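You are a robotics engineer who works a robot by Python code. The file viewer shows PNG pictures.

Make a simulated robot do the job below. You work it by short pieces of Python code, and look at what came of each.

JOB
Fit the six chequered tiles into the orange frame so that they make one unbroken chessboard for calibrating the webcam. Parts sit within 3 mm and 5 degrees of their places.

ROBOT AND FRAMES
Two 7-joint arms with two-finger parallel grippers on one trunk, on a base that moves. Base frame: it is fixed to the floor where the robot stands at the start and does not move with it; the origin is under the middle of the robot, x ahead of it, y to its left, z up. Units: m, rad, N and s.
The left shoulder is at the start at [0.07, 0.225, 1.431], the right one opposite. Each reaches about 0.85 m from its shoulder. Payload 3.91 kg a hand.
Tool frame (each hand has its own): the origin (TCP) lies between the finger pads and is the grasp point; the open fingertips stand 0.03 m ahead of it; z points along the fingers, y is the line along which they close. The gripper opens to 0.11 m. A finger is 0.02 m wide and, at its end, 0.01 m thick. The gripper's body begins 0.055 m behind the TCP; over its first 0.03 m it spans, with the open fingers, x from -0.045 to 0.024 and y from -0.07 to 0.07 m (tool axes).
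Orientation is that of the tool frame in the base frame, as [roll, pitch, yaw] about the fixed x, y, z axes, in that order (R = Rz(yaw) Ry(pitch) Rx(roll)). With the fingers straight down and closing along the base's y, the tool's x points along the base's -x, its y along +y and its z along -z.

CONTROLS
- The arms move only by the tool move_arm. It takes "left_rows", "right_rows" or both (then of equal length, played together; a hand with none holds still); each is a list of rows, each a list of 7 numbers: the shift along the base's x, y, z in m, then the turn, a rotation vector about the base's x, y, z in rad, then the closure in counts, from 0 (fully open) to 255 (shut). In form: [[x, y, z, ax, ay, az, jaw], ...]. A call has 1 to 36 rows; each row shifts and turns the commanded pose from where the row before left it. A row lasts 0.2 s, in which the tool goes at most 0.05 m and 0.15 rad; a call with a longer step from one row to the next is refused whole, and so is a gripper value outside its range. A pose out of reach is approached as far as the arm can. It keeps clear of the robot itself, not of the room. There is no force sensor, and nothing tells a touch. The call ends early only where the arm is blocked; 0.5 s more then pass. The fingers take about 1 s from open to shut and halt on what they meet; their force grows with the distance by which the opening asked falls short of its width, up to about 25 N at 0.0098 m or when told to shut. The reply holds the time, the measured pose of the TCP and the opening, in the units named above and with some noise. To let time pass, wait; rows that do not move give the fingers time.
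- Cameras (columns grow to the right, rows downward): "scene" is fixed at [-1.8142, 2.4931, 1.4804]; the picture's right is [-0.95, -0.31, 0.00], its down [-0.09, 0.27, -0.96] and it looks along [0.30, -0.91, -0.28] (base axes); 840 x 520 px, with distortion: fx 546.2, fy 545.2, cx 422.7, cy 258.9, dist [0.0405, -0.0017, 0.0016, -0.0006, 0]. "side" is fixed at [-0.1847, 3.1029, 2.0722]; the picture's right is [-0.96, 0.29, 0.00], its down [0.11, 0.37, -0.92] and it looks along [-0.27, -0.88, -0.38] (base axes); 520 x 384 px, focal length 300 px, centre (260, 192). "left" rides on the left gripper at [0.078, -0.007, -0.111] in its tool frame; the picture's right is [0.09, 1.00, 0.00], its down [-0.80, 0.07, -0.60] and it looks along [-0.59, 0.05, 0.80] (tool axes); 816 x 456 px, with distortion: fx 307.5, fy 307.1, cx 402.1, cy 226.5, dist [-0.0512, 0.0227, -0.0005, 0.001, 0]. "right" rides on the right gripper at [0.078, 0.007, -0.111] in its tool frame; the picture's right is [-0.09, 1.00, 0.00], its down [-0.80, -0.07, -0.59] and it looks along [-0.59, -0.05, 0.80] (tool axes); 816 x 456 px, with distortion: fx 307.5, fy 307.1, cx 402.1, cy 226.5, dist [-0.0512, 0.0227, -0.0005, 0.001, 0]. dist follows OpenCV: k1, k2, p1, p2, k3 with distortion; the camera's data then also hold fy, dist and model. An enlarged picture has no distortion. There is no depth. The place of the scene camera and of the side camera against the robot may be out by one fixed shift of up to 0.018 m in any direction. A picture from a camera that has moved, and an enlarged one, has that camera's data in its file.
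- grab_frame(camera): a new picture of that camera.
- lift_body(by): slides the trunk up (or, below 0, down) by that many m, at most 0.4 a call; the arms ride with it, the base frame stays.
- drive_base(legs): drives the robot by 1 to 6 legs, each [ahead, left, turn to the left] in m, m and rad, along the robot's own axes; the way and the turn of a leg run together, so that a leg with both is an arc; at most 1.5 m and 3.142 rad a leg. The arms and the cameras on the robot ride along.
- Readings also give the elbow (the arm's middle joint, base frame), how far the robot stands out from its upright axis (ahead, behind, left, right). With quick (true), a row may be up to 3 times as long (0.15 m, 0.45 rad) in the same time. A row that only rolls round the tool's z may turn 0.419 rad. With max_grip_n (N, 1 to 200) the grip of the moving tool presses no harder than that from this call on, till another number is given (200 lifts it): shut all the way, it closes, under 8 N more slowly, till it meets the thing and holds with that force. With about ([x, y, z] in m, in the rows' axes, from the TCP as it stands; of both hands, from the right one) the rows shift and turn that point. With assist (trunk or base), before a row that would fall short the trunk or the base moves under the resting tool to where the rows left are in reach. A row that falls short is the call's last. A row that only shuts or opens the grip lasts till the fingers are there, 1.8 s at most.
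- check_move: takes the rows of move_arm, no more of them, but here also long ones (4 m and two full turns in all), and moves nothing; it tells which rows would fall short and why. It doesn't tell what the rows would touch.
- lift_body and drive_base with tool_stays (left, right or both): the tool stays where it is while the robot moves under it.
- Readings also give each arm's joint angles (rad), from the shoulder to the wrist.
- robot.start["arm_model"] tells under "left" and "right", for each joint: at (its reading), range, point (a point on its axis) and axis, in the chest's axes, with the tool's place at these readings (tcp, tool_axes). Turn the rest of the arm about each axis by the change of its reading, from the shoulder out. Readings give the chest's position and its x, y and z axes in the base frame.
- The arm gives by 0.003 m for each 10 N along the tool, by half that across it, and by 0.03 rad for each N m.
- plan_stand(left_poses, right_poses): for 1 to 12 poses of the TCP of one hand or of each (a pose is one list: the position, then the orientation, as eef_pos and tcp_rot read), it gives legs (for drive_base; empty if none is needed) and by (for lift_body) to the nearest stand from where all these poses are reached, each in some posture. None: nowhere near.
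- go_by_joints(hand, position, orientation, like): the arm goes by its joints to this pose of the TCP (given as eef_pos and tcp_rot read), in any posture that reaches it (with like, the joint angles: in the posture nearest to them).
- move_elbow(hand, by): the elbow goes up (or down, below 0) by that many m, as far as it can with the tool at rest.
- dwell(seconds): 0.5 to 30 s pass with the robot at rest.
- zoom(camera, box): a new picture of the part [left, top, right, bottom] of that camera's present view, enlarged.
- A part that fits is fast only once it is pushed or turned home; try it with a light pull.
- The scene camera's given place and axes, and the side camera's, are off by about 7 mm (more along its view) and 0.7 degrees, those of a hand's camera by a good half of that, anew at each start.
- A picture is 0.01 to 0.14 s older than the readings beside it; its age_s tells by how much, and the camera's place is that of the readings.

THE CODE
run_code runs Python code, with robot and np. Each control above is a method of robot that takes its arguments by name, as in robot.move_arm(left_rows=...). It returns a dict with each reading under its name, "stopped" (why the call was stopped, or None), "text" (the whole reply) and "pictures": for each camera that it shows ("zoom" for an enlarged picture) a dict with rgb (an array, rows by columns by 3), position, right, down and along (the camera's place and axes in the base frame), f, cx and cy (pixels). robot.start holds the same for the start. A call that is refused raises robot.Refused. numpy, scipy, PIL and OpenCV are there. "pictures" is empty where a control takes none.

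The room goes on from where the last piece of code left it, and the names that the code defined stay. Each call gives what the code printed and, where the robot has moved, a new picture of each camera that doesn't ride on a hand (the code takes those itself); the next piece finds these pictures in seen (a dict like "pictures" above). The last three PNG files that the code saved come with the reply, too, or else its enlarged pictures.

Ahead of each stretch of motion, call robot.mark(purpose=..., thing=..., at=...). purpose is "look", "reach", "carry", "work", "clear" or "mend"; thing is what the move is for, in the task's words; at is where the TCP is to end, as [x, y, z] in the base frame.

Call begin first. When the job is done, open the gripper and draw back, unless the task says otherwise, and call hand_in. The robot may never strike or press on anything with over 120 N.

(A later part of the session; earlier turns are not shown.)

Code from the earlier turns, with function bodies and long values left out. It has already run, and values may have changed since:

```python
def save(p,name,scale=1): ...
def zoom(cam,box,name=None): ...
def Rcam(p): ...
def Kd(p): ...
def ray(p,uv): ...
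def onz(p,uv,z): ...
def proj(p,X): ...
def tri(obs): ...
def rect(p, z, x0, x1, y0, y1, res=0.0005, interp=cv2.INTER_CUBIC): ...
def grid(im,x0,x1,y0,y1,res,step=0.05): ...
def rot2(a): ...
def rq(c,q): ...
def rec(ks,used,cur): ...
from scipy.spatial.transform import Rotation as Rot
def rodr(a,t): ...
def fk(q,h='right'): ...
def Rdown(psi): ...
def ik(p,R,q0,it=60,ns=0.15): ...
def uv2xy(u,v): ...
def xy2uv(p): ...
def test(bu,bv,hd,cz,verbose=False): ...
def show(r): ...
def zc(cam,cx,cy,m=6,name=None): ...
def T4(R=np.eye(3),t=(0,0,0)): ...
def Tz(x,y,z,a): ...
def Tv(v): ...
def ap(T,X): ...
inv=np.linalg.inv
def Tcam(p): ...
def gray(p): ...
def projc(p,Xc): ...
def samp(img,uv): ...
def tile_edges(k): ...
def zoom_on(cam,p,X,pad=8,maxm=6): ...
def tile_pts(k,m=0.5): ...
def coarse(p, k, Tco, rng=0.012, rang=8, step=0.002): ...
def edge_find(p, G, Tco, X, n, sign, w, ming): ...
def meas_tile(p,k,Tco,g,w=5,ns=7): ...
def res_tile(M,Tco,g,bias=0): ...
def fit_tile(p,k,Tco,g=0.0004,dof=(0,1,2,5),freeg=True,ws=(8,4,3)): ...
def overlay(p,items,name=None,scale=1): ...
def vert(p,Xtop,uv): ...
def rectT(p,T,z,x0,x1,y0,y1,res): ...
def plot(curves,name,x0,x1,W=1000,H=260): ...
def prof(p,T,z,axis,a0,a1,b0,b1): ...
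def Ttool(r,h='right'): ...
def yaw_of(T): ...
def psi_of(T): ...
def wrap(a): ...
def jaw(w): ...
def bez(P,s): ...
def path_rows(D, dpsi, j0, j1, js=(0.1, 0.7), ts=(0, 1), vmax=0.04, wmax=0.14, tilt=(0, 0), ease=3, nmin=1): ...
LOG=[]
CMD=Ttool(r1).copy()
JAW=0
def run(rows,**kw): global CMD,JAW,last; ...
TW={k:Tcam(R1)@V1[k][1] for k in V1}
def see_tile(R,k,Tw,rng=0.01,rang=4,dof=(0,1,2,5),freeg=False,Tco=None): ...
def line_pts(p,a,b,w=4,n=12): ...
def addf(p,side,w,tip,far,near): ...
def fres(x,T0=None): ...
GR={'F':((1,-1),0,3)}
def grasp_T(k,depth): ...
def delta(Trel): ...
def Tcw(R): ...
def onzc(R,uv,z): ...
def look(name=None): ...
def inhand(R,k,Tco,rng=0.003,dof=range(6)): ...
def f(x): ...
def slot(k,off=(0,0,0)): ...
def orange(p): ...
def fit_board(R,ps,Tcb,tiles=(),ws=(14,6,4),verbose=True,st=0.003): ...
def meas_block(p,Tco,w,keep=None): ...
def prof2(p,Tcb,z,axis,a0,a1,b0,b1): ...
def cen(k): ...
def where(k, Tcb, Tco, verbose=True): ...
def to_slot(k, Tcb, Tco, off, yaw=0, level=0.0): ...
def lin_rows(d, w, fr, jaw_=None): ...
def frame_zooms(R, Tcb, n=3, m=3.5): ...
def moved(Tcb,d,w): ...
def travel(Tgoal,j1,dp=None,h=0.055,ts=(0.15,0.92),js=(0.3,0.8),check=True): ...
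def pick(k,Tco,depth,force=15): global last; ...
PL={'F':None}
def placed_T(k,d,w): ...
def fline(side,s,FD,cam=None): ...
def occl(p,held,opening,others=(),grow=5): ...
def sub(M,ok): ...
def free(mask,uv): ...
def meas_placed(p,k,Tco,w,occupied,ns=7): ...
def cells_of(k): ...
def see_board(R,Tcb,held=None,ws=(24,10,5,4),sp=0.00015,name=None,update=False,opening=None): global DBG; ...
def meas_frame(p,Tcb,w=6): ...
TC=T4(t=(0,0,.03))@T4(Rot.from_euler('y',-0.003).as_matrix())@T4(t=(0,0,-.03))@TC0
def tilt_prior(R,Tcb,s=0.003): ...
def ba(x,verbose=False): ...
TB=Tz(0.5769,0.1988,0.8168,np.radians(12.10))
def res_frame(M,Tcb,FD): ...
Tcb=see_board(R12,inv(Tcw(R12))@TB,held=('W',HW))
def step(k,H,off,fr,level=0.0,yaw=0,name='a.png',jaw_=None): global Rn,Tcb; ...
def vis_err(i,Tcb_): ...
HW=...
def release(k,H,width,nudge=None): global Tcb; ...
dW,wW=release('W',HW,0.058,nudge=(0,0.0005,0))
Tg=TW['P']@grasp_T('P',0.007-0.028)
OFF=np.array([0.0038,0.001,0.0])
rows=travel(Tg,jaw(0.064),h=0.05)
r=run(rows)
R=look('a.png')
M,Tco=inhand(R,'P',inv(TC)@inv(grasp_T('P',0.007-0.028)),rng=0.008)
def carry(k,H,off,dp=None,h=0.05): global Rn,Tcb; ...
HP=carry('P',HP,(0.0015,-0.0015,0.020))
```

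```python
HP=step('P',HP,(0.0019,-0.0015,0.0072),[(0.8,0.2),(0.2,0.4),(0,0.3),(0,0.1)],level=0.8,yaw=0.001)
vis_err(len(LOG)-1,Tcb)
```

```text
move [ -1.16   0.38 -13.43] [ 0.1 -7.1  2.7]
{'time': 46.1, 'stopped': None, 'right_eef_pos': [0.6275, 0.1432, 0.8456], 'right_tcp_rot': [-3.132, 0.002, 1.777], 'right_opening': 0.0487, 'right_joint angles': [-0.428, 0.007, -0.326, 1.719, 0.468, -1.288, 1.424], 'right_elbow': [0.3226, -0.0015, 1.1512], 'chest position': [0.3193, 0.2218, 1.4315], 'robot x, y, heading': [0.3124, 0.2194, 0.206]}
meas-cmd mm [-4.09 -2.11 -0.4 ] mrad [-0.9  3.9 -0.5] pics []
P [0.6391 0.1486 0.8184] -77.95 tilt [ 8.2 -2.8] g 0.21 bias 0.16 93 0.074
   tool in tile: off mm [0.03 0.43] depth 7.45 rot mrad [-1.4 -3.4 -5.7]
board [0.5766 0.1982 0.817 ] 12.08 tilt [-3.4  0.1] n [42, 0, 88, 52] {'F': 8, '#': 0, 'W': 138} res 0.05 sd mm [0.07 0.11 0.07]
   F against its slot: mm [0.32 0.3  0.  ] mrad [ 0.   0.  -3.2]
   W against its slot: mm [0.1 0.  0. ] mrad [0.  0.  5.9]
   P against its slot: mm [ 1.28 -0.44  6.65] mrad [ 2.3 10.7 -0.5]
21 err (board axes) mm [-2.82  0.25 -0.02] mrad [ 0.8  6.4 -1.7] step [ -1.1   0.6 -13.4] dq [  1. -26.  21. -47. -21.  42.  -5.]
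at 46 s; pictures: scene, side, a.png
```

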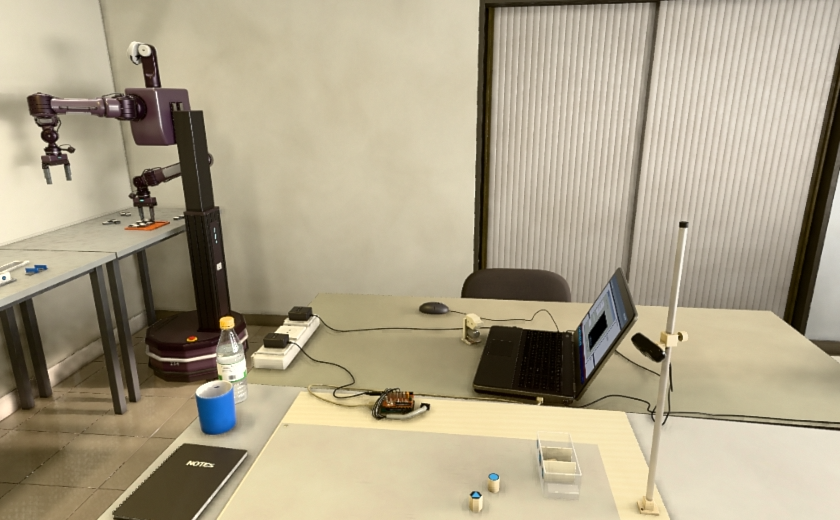

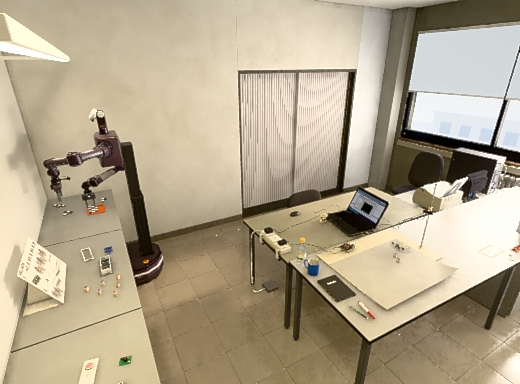

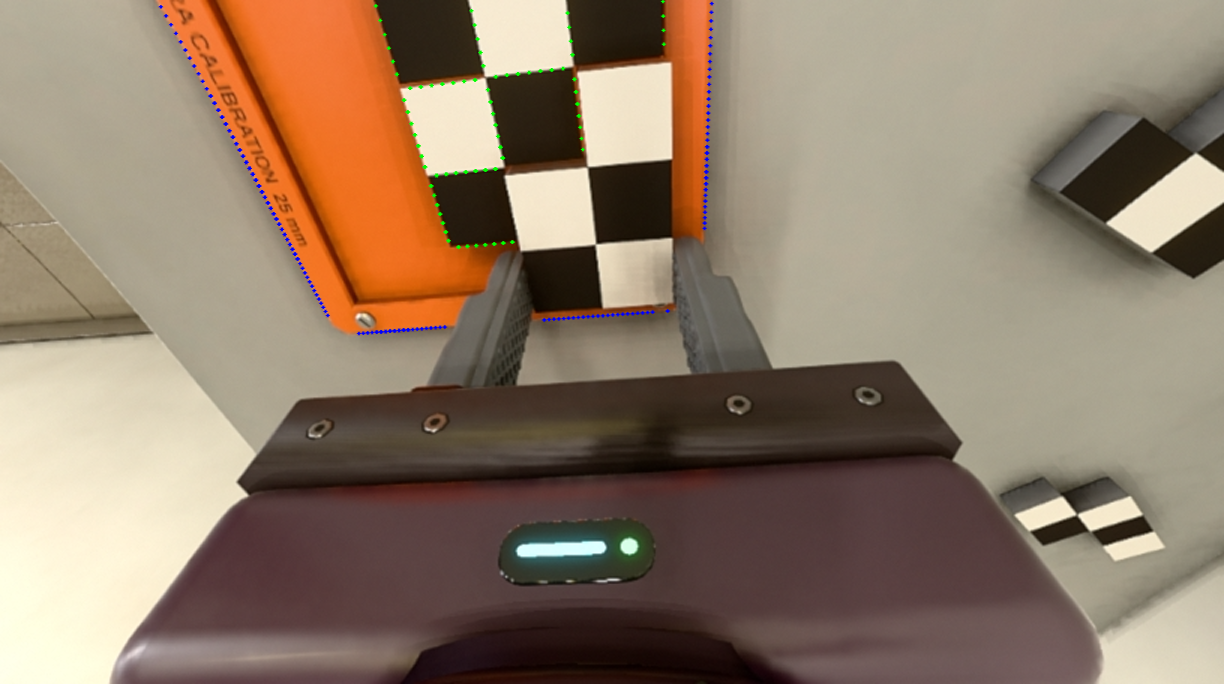

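```python
HP=step('P',HP,(0.0004,-0.0003,0.0042),[(0.9,0.3),(0.1,0.7)])
vis_err(len(LOG)-1,Tcb)
d_,w_=where('P',Tcb,HP,False)
if -0.0003<d_[0]<0.0011 and -0.001<d_[1]<0.0006:
    HP=step('P',HP,(np.clip(d_[0],0.0003,0.0006),np.clip(d_[1],-0.0004,-0.0001),0.0003),[(0.6,0.5),(0.4,0.5)])
    vis_err(len(LOG)-1,Tcb)
save(zc('right',400,130,2.5),'b.png',1.5)
```

```text
move [-0.86 -0.04 -2.46] [-0.  -0.   0.5]
{'time': 47.0, 'stopped': None, 'right_eef_pos': [0.6267, 0.144, 0.8432], 'right_tcp_rot': [-3.132, 0.002, 1.777], 'right_opening': 0.0487, 'right_joint angles': [-0.429, 0.003, -0.325, 1.714, 0.466, -1.281, 1.424], 'right_elbow': [0.3261, 0.0013, 1.1496], 'chest position': [0.3193, 0.2218, 1.4315], 'robot x, y, heading': [0.3124, 0.2194, 0.206]}
meas-cmd mm [-4.02 -1.27 -0.34] mrad [-0.9  3.9 -1. ] pics []
P [0.6362 0.1481 0.8167] -77.92 tilt [ 7.6 -4.1] g 0.21 bias 0.18 93 0.064
   tool in tile: off mm [0.03 0.47] depth 7.47 rot mrad [-3.4 -3.6 -6.3]
board [0.5747 0.198  0.8173] 12.08 tilt [-1.7 -0.7] n [42, 0, 87, 50] {'F': 5, '#': 0, 'W': 125} res 0.06 sd mm [0.07 0.11 0.07]
   F against its slot: mm [0.32 0.3  0.  ] mrad [ 0.   0.  -3.6]
   W against its slot: mm [ 0.05 -0.03  0.  ] mrad [0. 0. 5.]
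   P against its slot: mm [ 0.34 -0.5   4.68] mrad [ 2.4  8.4 -0. ]
22 err (board axes) mm [-2.9   0.05  0.44] mrad [ 0.7  6.2 -2.3] step [-0.9  0.1 -2.5] dq [-1. -4.  1. -5. -2.  7.  0.]
move [ 0.01  0.1  -4.38] [-0. -0.  0.]
{'time': 47.8, 'stopped': None, 'right_eef_pos': [0.626, 0.1447, 0.839], 'right_tcp_rot': [3.141, 0.003, 1.776], 'right_opening': 0.0487, 'right_joint angles': [-0.429, -0.003, -0.321, 1.7, 0.463, -1.258, 1.424], 'right_elbow': [0.3252, -0.0001, 1.1511], 'chest position': [0.319, 0.2216, 1.4315], 'robot x, y, heading': [0.3123, 0.2194, 0.206]}
meas-cmd mm [-4.73 -0.67 -0.16] mrad [ 0.2 -6.3 -2. ] pics []
P [0.638  0.1483 0.8122] -78.03 tilt [-1.  -2.4] g 0.21 bias 0.15 93 0.075
   tool in tile: off mm [0.01 0.44] depth 7.43 rot mrad [-1.7 -3.2 -5.8]
board [0.5765 0.1975 0.8168] 12.1 tilt [-3.7  0.9] n [41, 0, 75, 51] {'F': 7, '#': 0, 'W': 118} res 0.07 sd mm [0.08 0.12 0.07]
   F against its slot: mm [0.31 0.3  0.  ] mrad [ 0.   0.  -3.5]
   W against its slot: mm [0.05 0.18 0.  ] mrad [0.  0.  2.2]
   P against its slot: mm [0.41 0.13 0.37] mrad [ 0.8  1.9 -2.3]
23 err (board axes) mm [-3.09  0.63  0.57] mrad [-0.4 -2.  -4.1] step [ 0.   0.1 -4.4] dq [  0.  -6.   4. -14.  -3.  23.   0.]
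at 48 s; pictures: scene, side, a.png, b.png
```

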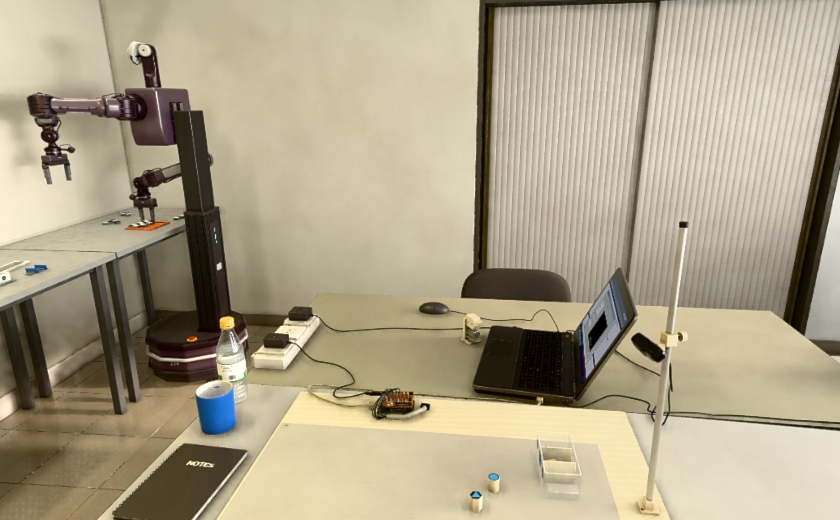

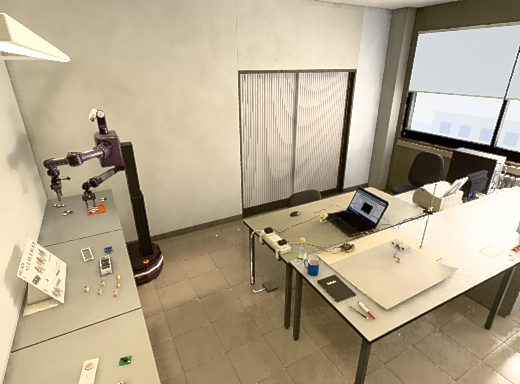

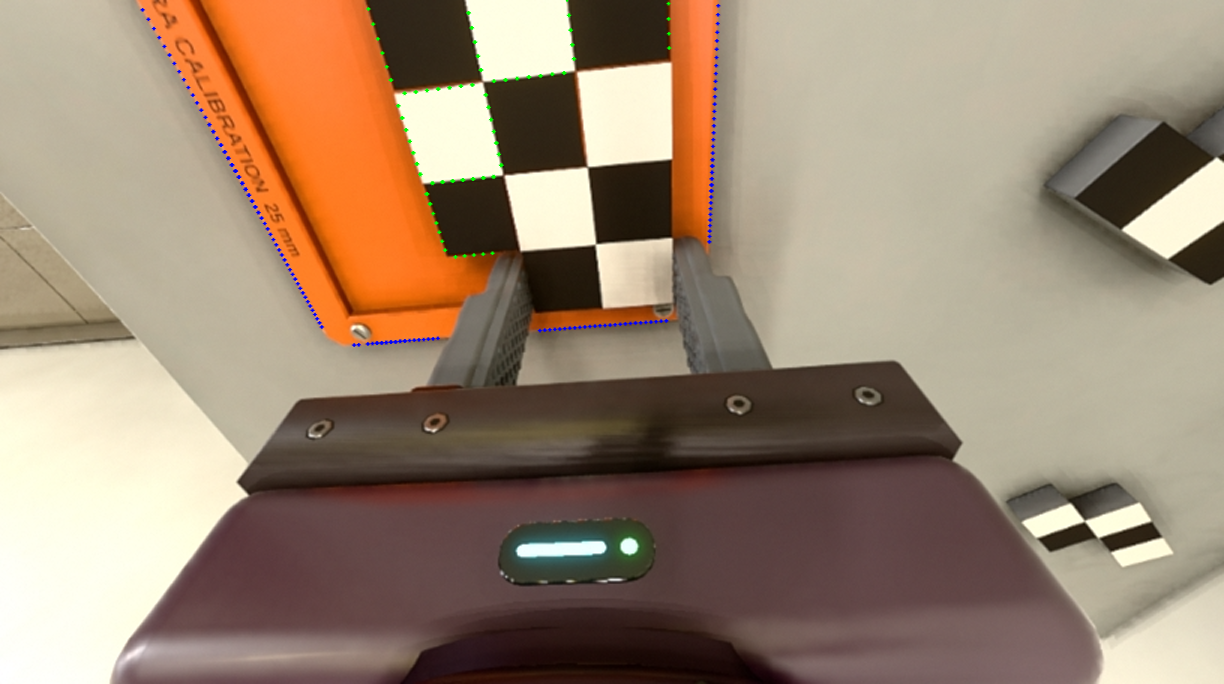

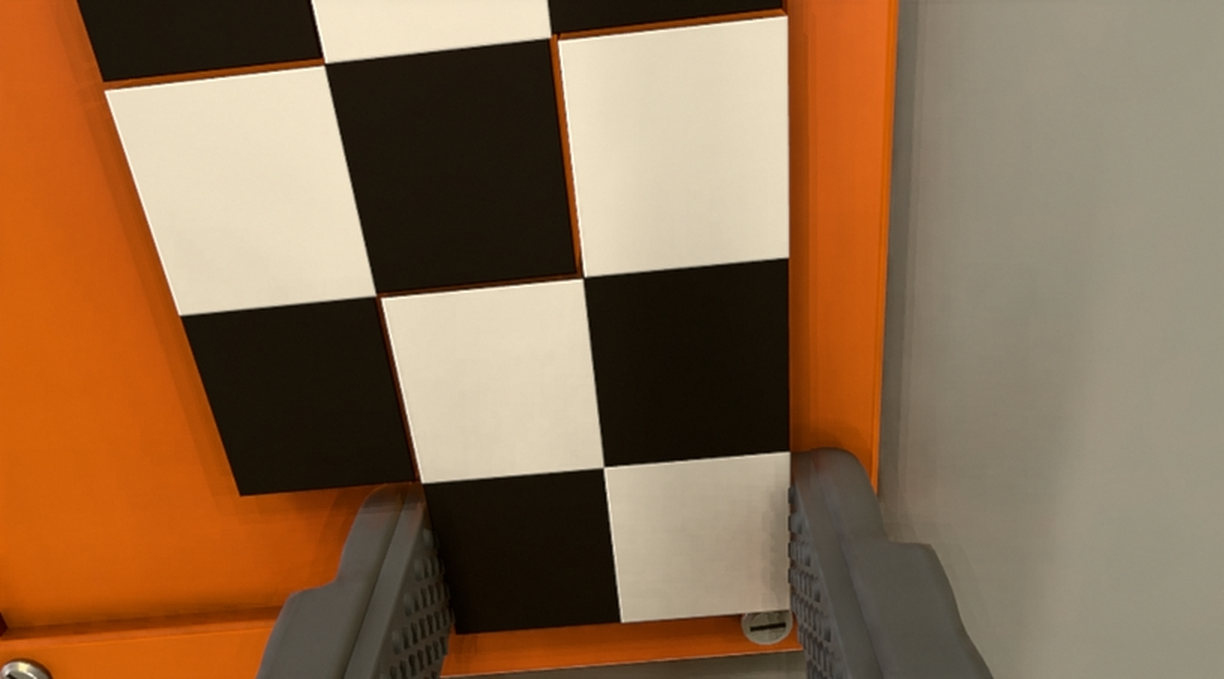

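```python
dP,wP=release('P',HP,0.058)
assert np.abs(dP).max()<0.001
GR['T']=((0,-1),0,3)
Rq=look()
M_,T_=see_tile(Rq,'T',TW['T']@T4(t=(0,0,-0.005)),rng=0.006,rang=2); print((Tcw(Rq)@T_)[:3,3],TW['T'][:3,3])
TW['T'][2,3]=0.813
OFF=np.array([0.0034,0.0008,0.0])
def goto(k,depth,width,dp=None,h=0.05):
    Tg=TW[k]@grasp_T(k,depth-0.028); print(Tg[:3,3],xy2uv(Tg[:3,3]))
    rows=travel(Tg,jaw(width),h=h,dp=None if dp is None else dp+wrap(psi_of(Tg)-psi_of(CMD)-dp))
    robot.mark(purpose='reach',thing=k+'-shaped chequered tile',at=[float(v) for v in Tg[:3,3]-[0,0,0.028]])
    r=run(rows); print(r['stands out'])
    R=look('a.png')
    M,Tco=inhand(R,k,inv(TC)@inv(grasp_T(k,depth-0.028)),rng=0.008)
    return R,M,Tco
R,M,Tco=goto('T',0.007,0.090)
```

```text
{'time': 48.5, 'stopped': None, 'right_eef_pos': [0.627, 0.145, 0.8398], 'right_tcp_rot': [3.141, 0.003, 1.776], 'right_opening': 0.0576, 'right_joint angles': [-0.429, -0.002, -0.325, 1.7, 0.464, -1.258, 1.426], 'right_elbow': [0.3242, -0.0024, 1.1479], 'chest position': [0.3189, 0.2218, 1.4315], 'robot x, y, heading': [0.3123, 0.2194, 0.206]}
meas-cmd mm [-3.73 -0.37  0.64] mrad [ 0.2 -6.3 -2. ] pics []
P [0.6369 0.1489 0.811 ] -78.26 tilt [ 1.4 -1.2] g 0.21 bias 0.22 95 0.085
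board [0.5759 0.1979 0.8163] 11.98 tilt [-0.8 -0.7] n [38, 0, 66, 55] {'F': 5, '#': 0, 'W': 149, 'P': 280} res 0.09 sd mm [0.05 0.07 0.05]
   F against its slot: mm [0.27 0.3  0.  ] mrad [ 0.   0.  -4.1]
   W against its slot: mm [-0.02  0.26  0.  ] mrad [0.  0.  2.4]
   P against its slot: mm [0.18 0.52 0.  ] mrad [ 0.   0.  -4.2]
   P against its slot: mm [ 0.15  0.54 -0.01] mrad [-2.1  2.1 -4.3]
T [0.828  0.2372 0.8077] -19.14 tilt [-0. -0.] g 0.21 bias 0.18 51 0.108
[0.82877619 0.23592433 0.81284817] [0.82947463 0.2365406  0.81437847]
[0.82127254 0.21292438 0.864     ] [0.84723555 0.04491445]
11 59.0 every row is in reach first rows [[0.0, 0.0, 15.0], [2.0, 1.0, 37.0], [8.0, 3.0, 47.0]] top 0.893
{'time': 51.2, 'stopped': None, 'right_eef_pos': [0.8235, 0.211, 0.8651], 'right_tcp_rot': [-3.137, -0.004, 2.805], 'right_opening': 0.0903, 'right_joint angles': [0.213, -0.056, -0.253, 1.168, 0.005, -1.388, 0.799], 'right_elbow': [0.505, 0.0546, 1.1423], 'chest position': [0.3207, 0.222, 1.4307], 'robot x, y, heading': [0.3123, 0.2194, 0.206]}
meas-cmd mm [-1.17 -2.72  1.1 ] mrad [ 2.9  5.3 -2.3] pics []
[0.544, 0.265, 0.514, 0.282]
T [0.8293 0.2367 0.8071] -19.09 tilt [-1.8 -1. ] g 0.21 bias 0.16 112 0.076
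   tool in tile: off mm [ 0.86 -0.98] depth -22.43 rot mrad [-4.7  5.6 -5.3]
at 51 s; pictures: scene, side, b.png, a.png
```

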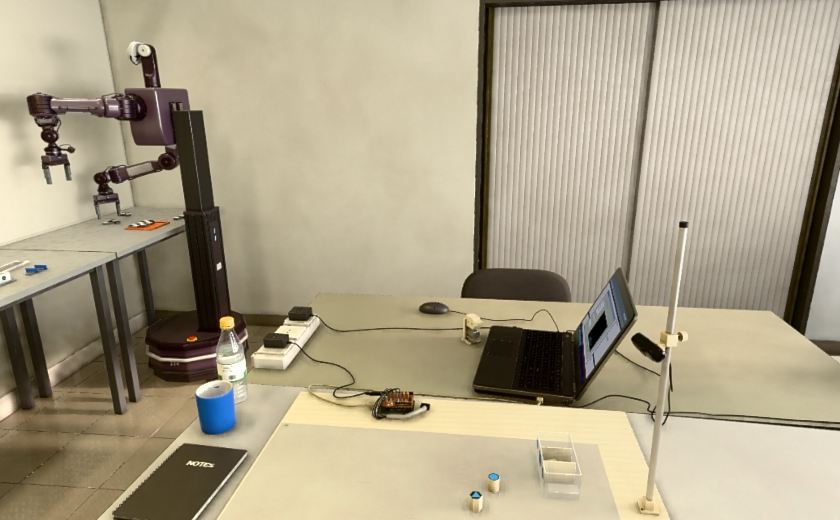

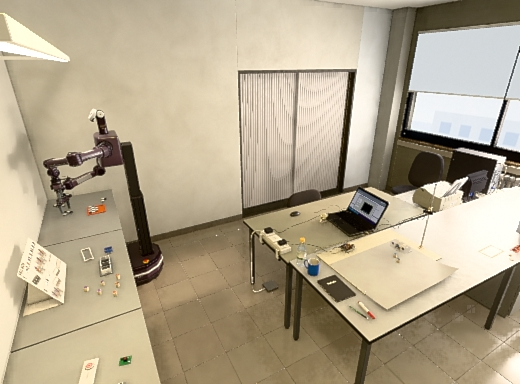

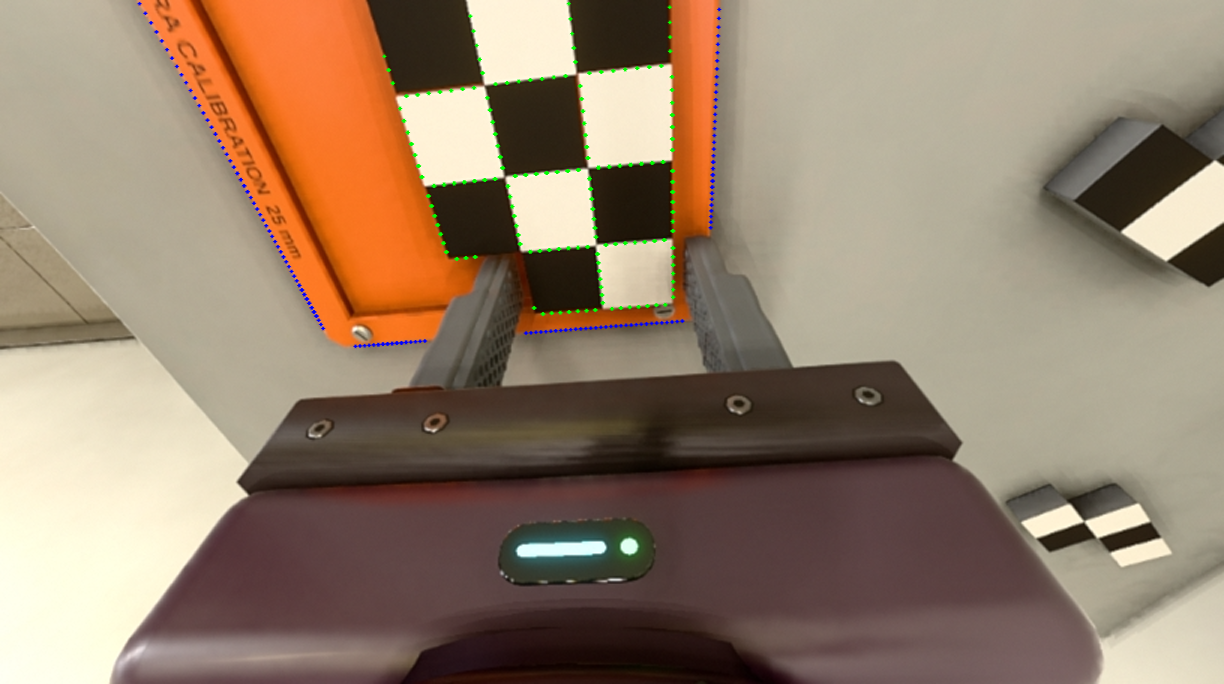

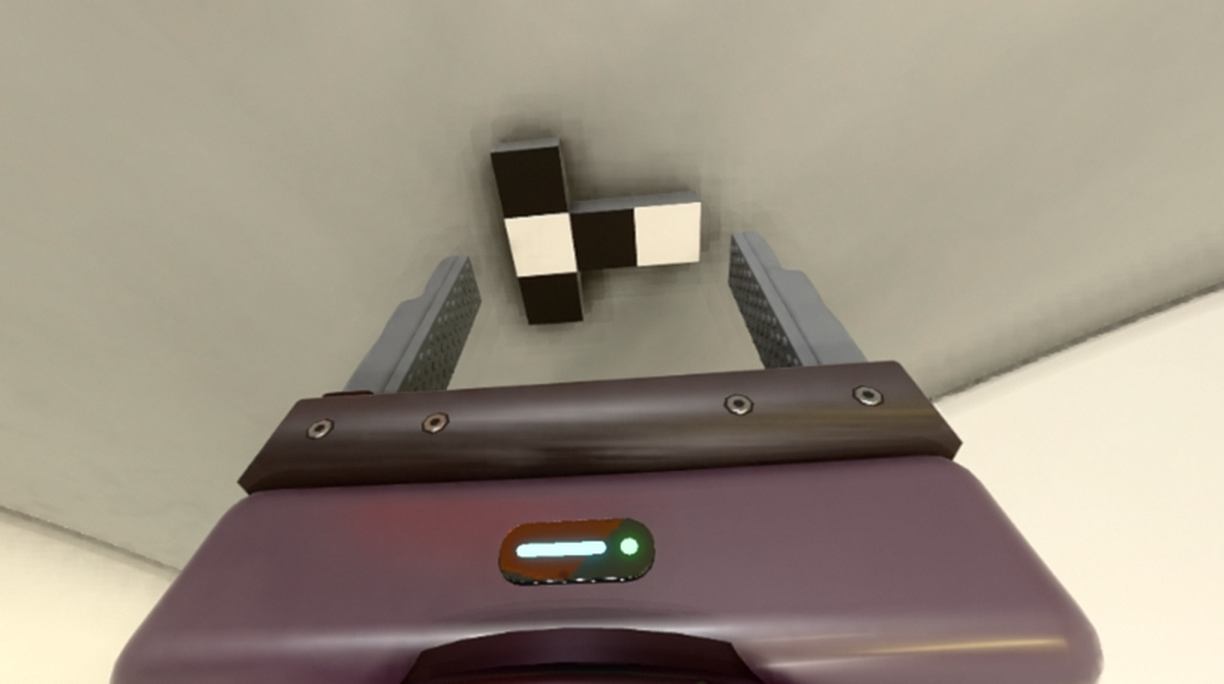

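```python
HT=pick('T',Tco,0.0066)
```

```text
[ -0.29707371   1.10951489 -29.03520449] [ 2.55751541 -6.82321133  5.32071964]
{'time': 52.5, 'stopped': None, 'right_eef_pos': [0.8204, 0.2143, 0.834], 'right_tcp_rot': [-3.142, 0.005, 2.804], 'right_opening': 0.0903, 'right_joint angles': [0.239, -0.066, -0.26, 1.044, 0.014, -1.283, 0.799], 'right_elbow': [0.5122, 0.0592, 1.1438], 'chest position': [0.3208, 0.2221, 1.4307], 'robot x, y, heading': [0.3124, 0.2194, 0.206]}
meas-cmd mm [-3.98 -0.53 -0.96] mrad [ 2.2  2.  -8.6] pics []
T [0.8293 0.2365 0.808 ] -19.08 tilt [-0.8 -2.2] g 0.21 bias 0.19 111 0.073
   tool in tile: off mm [-1.82  0.77] depth 8.17 rot mrad [-0.9 -2.1 -5.4]
NOT CLOSED [ 1.47287162 -1.30390836  1.57539874]
at 53 s; pictures: scene, side, a.png
```

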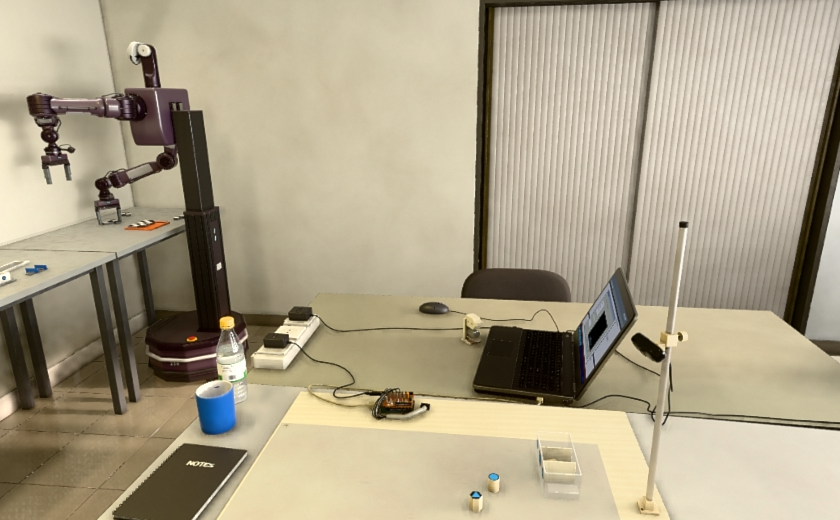

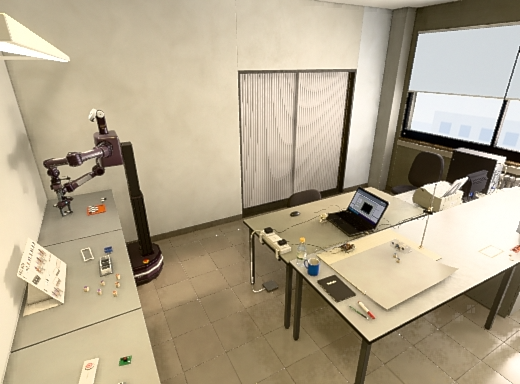

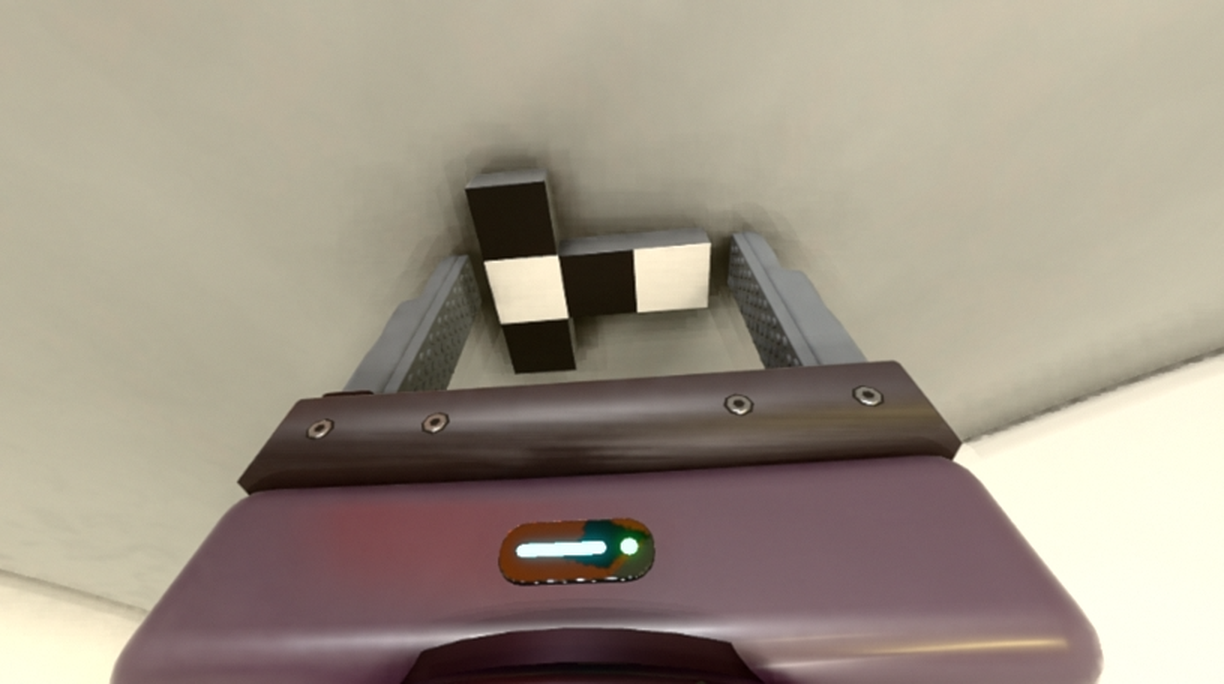

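```python
def close_on(k,Tco,depth,force=15):
    d,w=delta(TC@Tco@grasp_T(k,depth)); print(d*1000)
    run([[float(d[0]),float(d[1]),float(d[2]),0,0,0,JAW],[0,0,0,0,0,0,255]],max_grip_n=force)
    R=look('a.png'); M,Tco=inhand(R,k,inv(TC)@inv(grasp_T(k,depth)),rng=0.004)
    return Tco
GR['T']=((0.025,-1),0,3)
M,Tco=inhand(look(),'T',inv(TC)@inv(grasp_T('T',0.008)),rng=0.004)
HT=close_on('T',Tco,0.0068)
```

```text
T [0.8293 0.2365 0.808 ] -19.08 tilt [-0.8 -2.4] g 0.21 bias 0.19 111 0.08
   tool in tile: off mm [-2.44  0.78] depth 8.16 rot mrad [-1.1 -2.1 -5.3]
[ 2.05500708 -1.5163055   1.36979409]
{'time': 54.0, 'stopped': None, 'right_eef_pos': [0.8238, 0.2133, 0.8367], 'right_tcp_rot': [3.139, 0.01, 2.813], 'right_opening': 0.0737, 'right_joint angles': [0.243, -0.063, -0.26, 1.047, 0.009, -1.285, 0.794], 'right_elbow': [0.5118, 0.0575, 1.1485], 'chest position': [0.3204, 0.2222, 1.4307], 'robot x, y, heading': [0.3123, 0.2194, 0.206]}
meas-cmd mm [-2.63 -0.02  0.37] mrad [ 2.6 -3.5  0.4] pics []
T [0.8289 0.237  0.8067] -19.07 tilt [ 0.4 -1.4] g 0.21 bias 0.18 98 0.088
   tool in tile: off mm [0.23 0.24] depth 5.88 rot mrad [ 1.6 -7.2  3.5]
at 54 s; pictures: scene, side, a.png
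```

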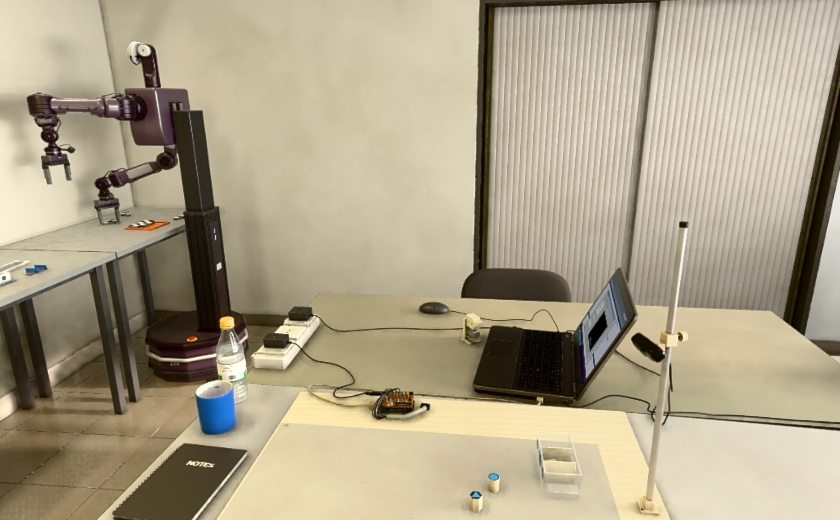

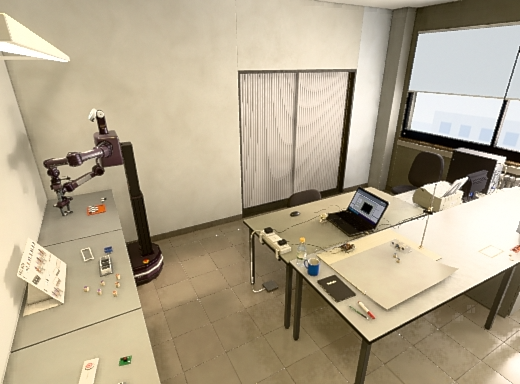

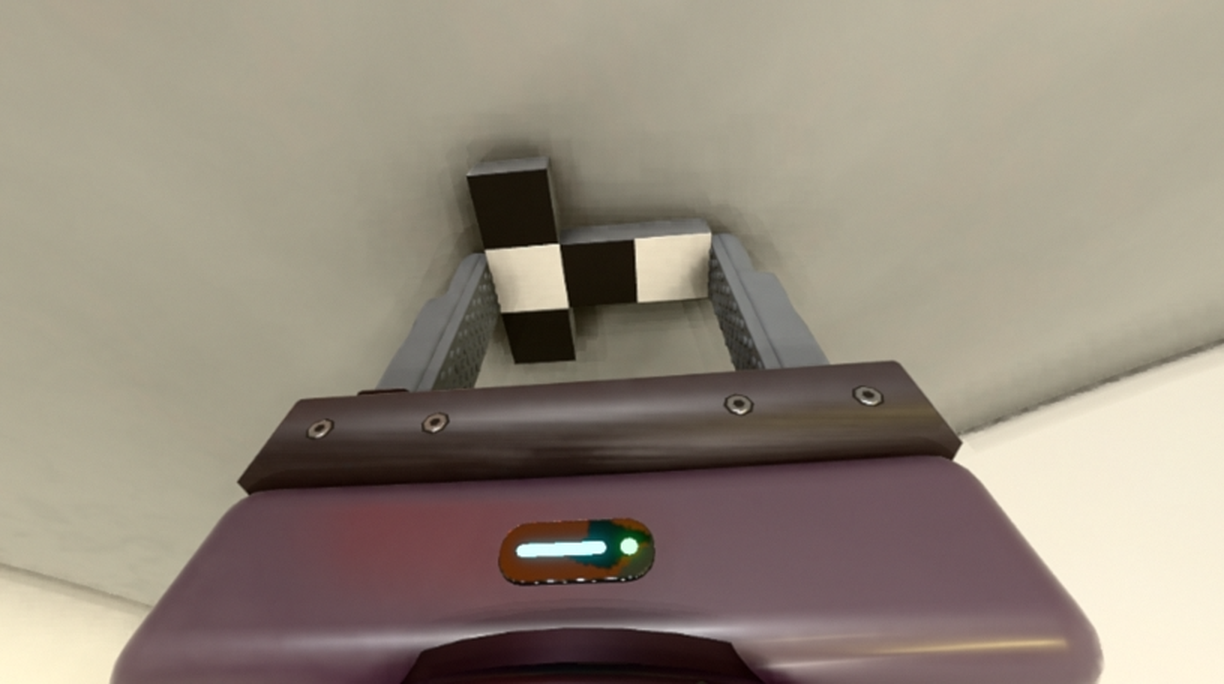

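```python
RERR=Rot.from_rotvec(TB[:3,:3]@np.array([-0.0003,0.0028,0]))
def travel(Tgoal,j1,dp=None,h=0.055,ts=(0.15,0.92),js=(0.3,0.8),check=True):
    d=Tgoal[:3,3]+OFF-CMD[:3,3]
    if dp is None: dp=wrap(psi_of(Tgoal)-psi_of(CMD))
    tl=(RERR.inv()*Rot.from_matrix(Tgoal[:3,:3])*(Rot.from_euler('z',dp)*Rot.from_matrix(CMD[:3,:3])).inv()).as_rotvec(); assert np.abs(tl).max()<0.04
    z=np.array([0,0,1.])
    rows=path_rows([[0,0,0],z*h*1.2,z*h*1.2,d*[.15,.15,0]+z*h,d*[1,1,0]+z*(h+0.01),d],dp,JAW,j1,ts=ts,js=js,ease=2,tilt=tl[:2])
    P=np.cumsum(np.array(rows)[:,:3],0)
    t=robot.check_move(right_rows=rows)['text']; print(len(rows),round(np.degrees(dp),1),t,'first rows',np.round(P[:3]*1000).tolist(),'top',np.round(CMD[2,3]+P[:,2].max(),3),'tilt',np.round(tl*1000,1))
    if check: assert 'fall short' not in t
    return rows
HT=carry('T',HT,(-0.0015,0.0018,0.020),dp=np.radians(211))
```

```text
30 211.2 every row is in reach first rows [[-0.0, 0.0, 16.0], [-2.0, 0.0, 35.0], [-3.0, 0.0, 38.0]] top 0.89 tilt [-1.5 -3.5  0. ]
{'time': 60.5, 'stopped': None, 'right_eef_pos': [0.5432, 0.2309, 0.8604], 'right_tcp_rot': [3.138, 0.008, 0.212], 'right_opening': 0.0737, 'right_joint angles': [0.192, 0.435, -1.166, 1.679, -1.033, -1.161, -0.969], 'right_elbow': [0.5139, -0.0797, 1.1575], 'chest position': [0.3199, 0.223, 1.431], 'robot x, y, heading': [0.3124, 0.2194, 0.206]}
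meas-cmd mm [-2.16 -1.16 -0.52] mrad [-3.   3.  -2.7] pics []
T [0.5504 0.2091 0.8313] -168.15 tilt [-2.8  0.5] g 0.21 bias 0.18 100 0.104
   tool in tile: off mm [0.24 0.24] depth 5.86 rot mrad [ 0.6 -8.   3.8]
board [0.5769 0.1992 0.8168] 12.1 tilt [1.4 1.4] n [0, 80, 56, 95] {'F': 107, '#': 10, 'W': 225, 'P': 174} res 0.1 sd mm [0.08 0.04 0.05]
   F against its slot: mm [0.19 0.53 0.  ] mrad [ 0.   0.  -2.2]
   W against its slot: mm [0.03 0.29 0.  ] mrad [0.  0.  2.2]
   P against its slot: mm [0.25 0.54 0.  ] mrad [ 0.   0.  -4.3]
   T against its slot: mm [-0.06  2.14 19.83] mrad [-0.  -1.3 -4.4]
28 err (board axes) mm [-2.13  0.27 -0.16] mrad [ 0.6  2.3 -4.1] step [-270.9   77.2   24.6] dq [  -51.   498.  -906.   632. -1042.   124. -1763.]
at 60 s; pictures: scene, side, a.png
```

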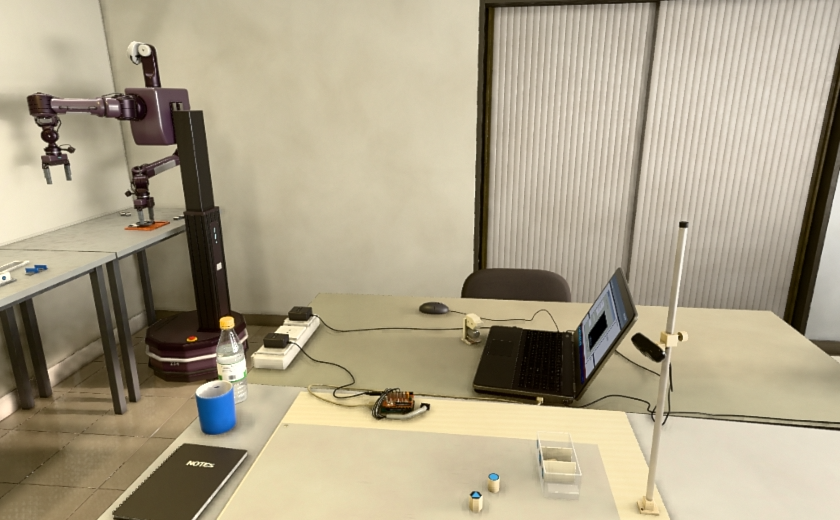

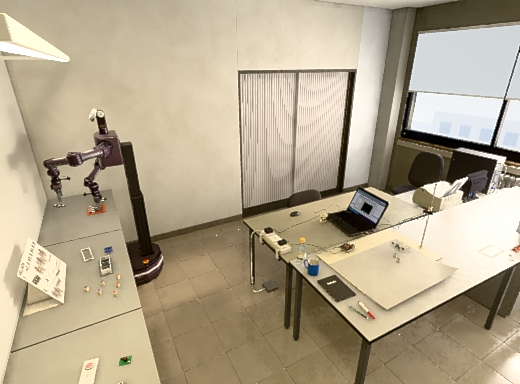

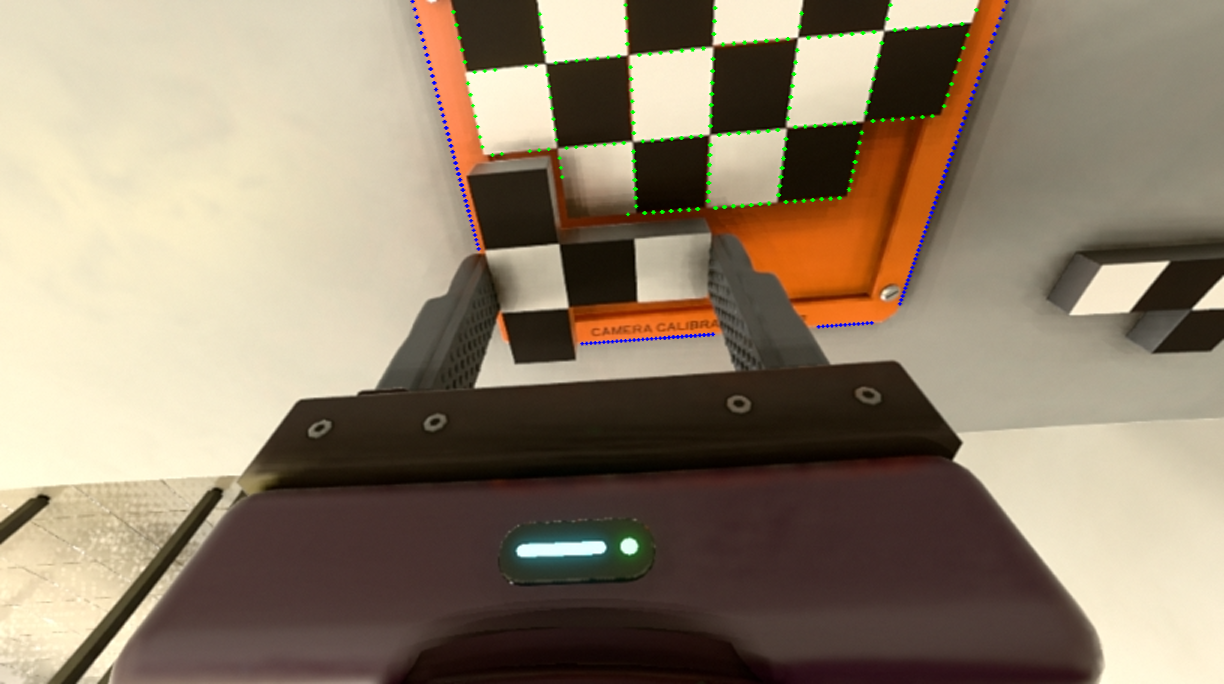

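```python
T0=Tz(0.5445,0.0085,0.813,np.radians(12))
M_,T_=see_tile(Rn,'L',None,Tco=inv(Tcw(Rn))@T0,rng=0.012,rang=6); TW['L']=Tcw(Rn)@T_; print(TW['L'][:3,3])
overlay(M_['p'],[(M_['uv'],(255,0,0))],'b.png')
HT=step('T',HT,(-0.0006,0.0018,0.0072),[(0.8,0.2),(0.2,0.4),(0,0.3),(0,0.1)])
vis_err(len(LOG)-1,Tcb)
```

```text
L [0.5524 0.0164 0.808 ] 10.47 tilt [-2.9 -0.6] g 0.21 bias 0.19 67 0.161
[0.55112977 0.01559933 0.81346346]
move [ -0.38  -0.44 -12.63] [-0.  -0.   4.4]
{'time': 61.7, 'stopped': None, 'right_eef_pos': [0.543, 0.2306, 0.847], 'right_tcp_rot': [3.137, 0.01, 0.222], 'right_opening': 0.0737, 'right_joint angles': [0.218, 0.442, -1.215, 1.642, -0.96, -1.126, -1.016], 'right_elbow': [0.5194, -0.0785, 1.161], 'chest position': [0.32, 0.2232, 1.431], 'robot x, y, heading': [0.3124, 0.2194, 0.206]}
meas-cmd mm [-1.98 -1.02 -1.29] mrad [-4.5  4.7  3. ] pics []
T [0.5504 0.2073 0.8191] -167.81 tilt [-2.8  3.5] g 0.21 bias 0.14 100 0.092
   tool in tile: off mm [0.28 0.26] depth 5.91 rot mrad [ 0.3 -7.   3.8]
board [0.5757 0.1986 0.8174] 11.95 tilt [-0.7  3.3] n [0, 72, 62, 83] {'F': 65, '#': 10, 'W': 195, 'P': 169} res 0.11 sd mm [0.08 0.04 0.05]
   F against its slot: mm [0.25 0.53 0.  ] mrad [ 0.   0.  -0.2]
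   W against its slot: mm [0.03 0.3  0.  ] mrad [0.  0.  2.3]
   P against its slot: mm [0.25 0.55 0.  ] mrad [ 0.   0.  -4.2]
   T against its slot: mm [0.51 0.71 6.99] mrad [-0.6  1.   4.2]
29 err (board axes) mm [-1.   -0.82 -0.41] mrad [0.3 3.6 0.2] step [ -0.5  -0.4 -12.6] dq [ 26.   7. -49. -37.  73.  35. -47.]
at 62 s; pictures: scene, side, b.png, a.png
```

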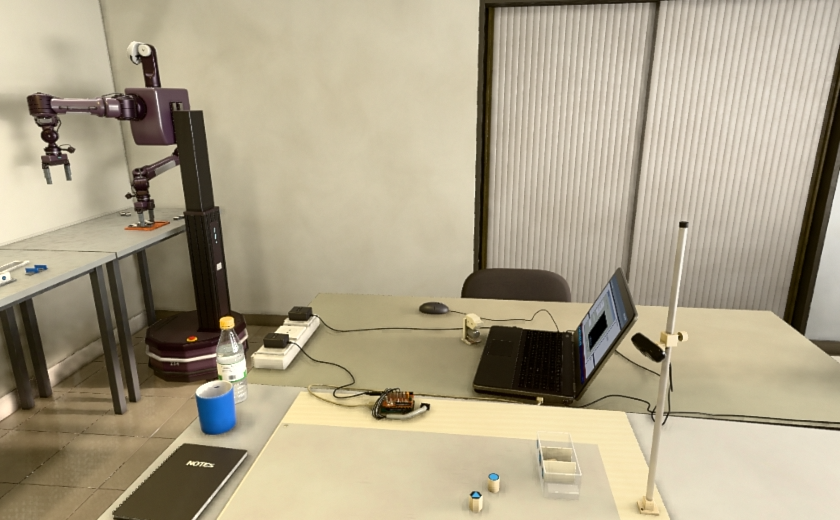

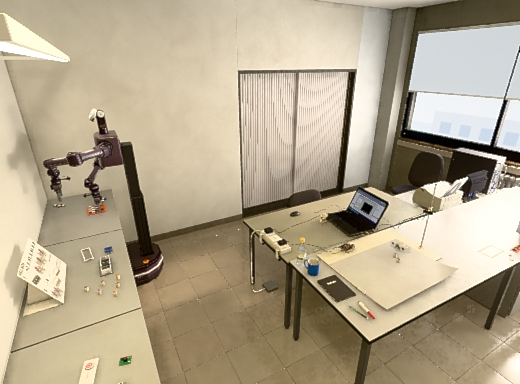

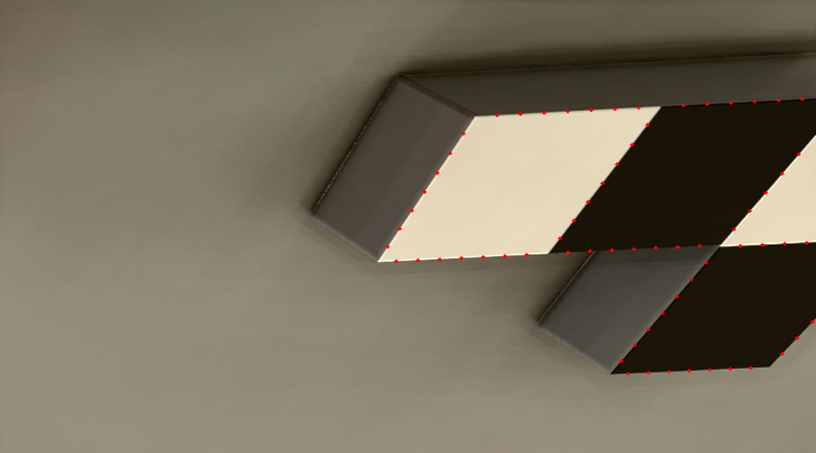

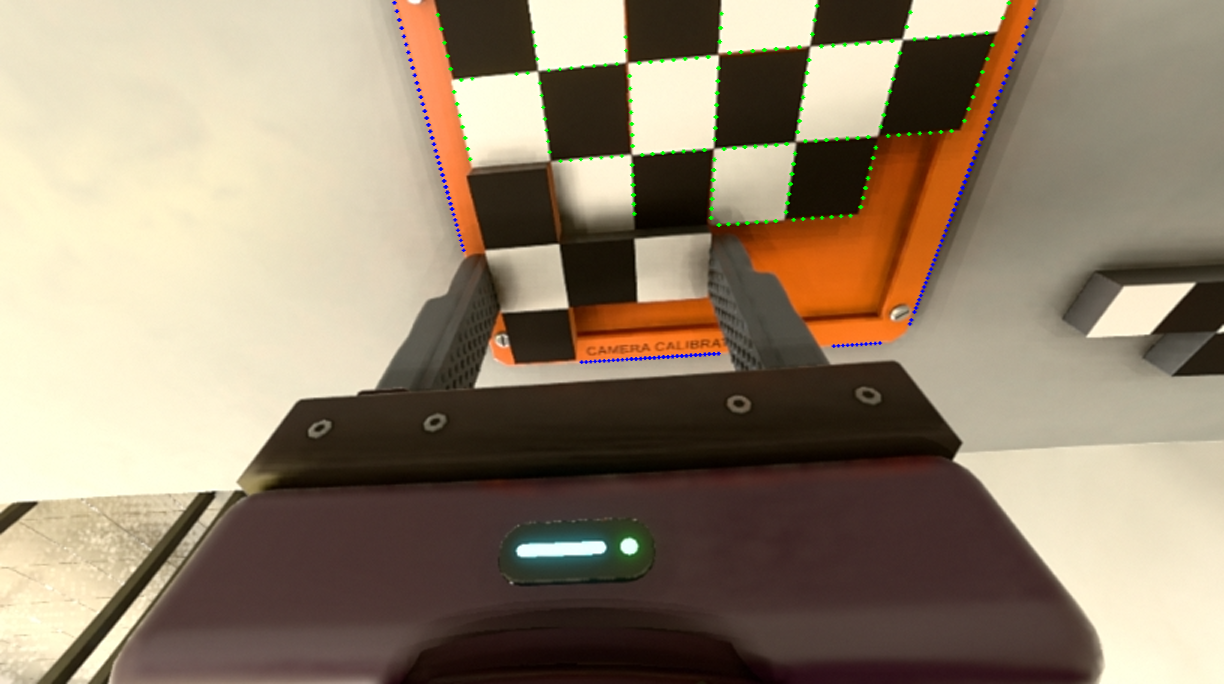

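```python
HT=step('T',HT,(0.0002,0.0005,0.0036),[(0.9,0.4),(0.1,0.6)],yaw=0.002)
vis_err(len(LOG)-1,Tcb)
d_,w_=where('T',Tcb,HT,False)
if -0.0009<d_[0]<0.0009 and -0.0003<d_[1]<0.0011:
    HT=step('T',HT,(np.clip(d_[0],0.0001,0.0004),np.clip(d_[1],0.0004,0.0006),0.0003),[(0.6,0.5),(0.4,0.5)],yaw=w_[2])
    vis_err(len(LOG)-1,Tcb)
save(zc('right',400,160,2.8),'b.png',1.5)
```

```text
move [-0.27 -0.28 -3.39] [ 0.   0.  -2.2]
{'time': 62.7, 'stopped': None, 'right_eef_pos': [0.5421, 0.2304, 0.8461], 'right_tcp_rot': [3.137, 0.01, 0.222], 'right_opening': 0.0737, 'right_joint angles': [0.222, 0.442, -1.227, 1.637, -0.942, -1.121, -1.023], 'right_elbow': [0.5164, -0.0796, 1.1599], 'chest position': [0.32, 0.2232, 1.431], 'robot x, y, heading': [0.3124, 0.2194, 0.206]}
meas-cmd mm [-2.61 -0.94  1.19] mrad [-4.5  4.7  5.2] pics []
T [0.5494 0.2076 0.8161] -167.59 tilt [-1.9  4.1] g 0.21 bias 0.14 100 0.084
   tool in tile: off mm [0.26 0.27] depth 5.9 rot mrad [ 0.1 -7.8  3.8]
board [0.5761 0.1986 0.8168] 12.18 tilt [0.8 4.1] n [0, 68, 59, 85] {'F': 48, '#': 10, 'W': 186, 'P': 161} res 0.11 sd mm [0.08 0.04 0.05]
   F against its slot: mm [0.28 0.52 0.  ] mrad [0.  0.  0.3]
   W against its slot: mm [0.03 0.3  0.  ] mrad [0.  0.  2.2]
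   P against its slot: mm [0.25 0.54 0.  ] mrad [ 0.   0.  -4.4]
   T against its slot: mm [-0.66  1.38  4.64] mrad [-0.7  0.3  3.9]
30 err (board axes) mm [-1.84  0.05  0.63] mrad [0.5 3.6 2.1] step [-0.3 -0.2 -3.4] dq [  4.   0. -12.  -5.  18.   5.  -7.]
at 63 s; pictures: scene, side, a.png, b.png
```

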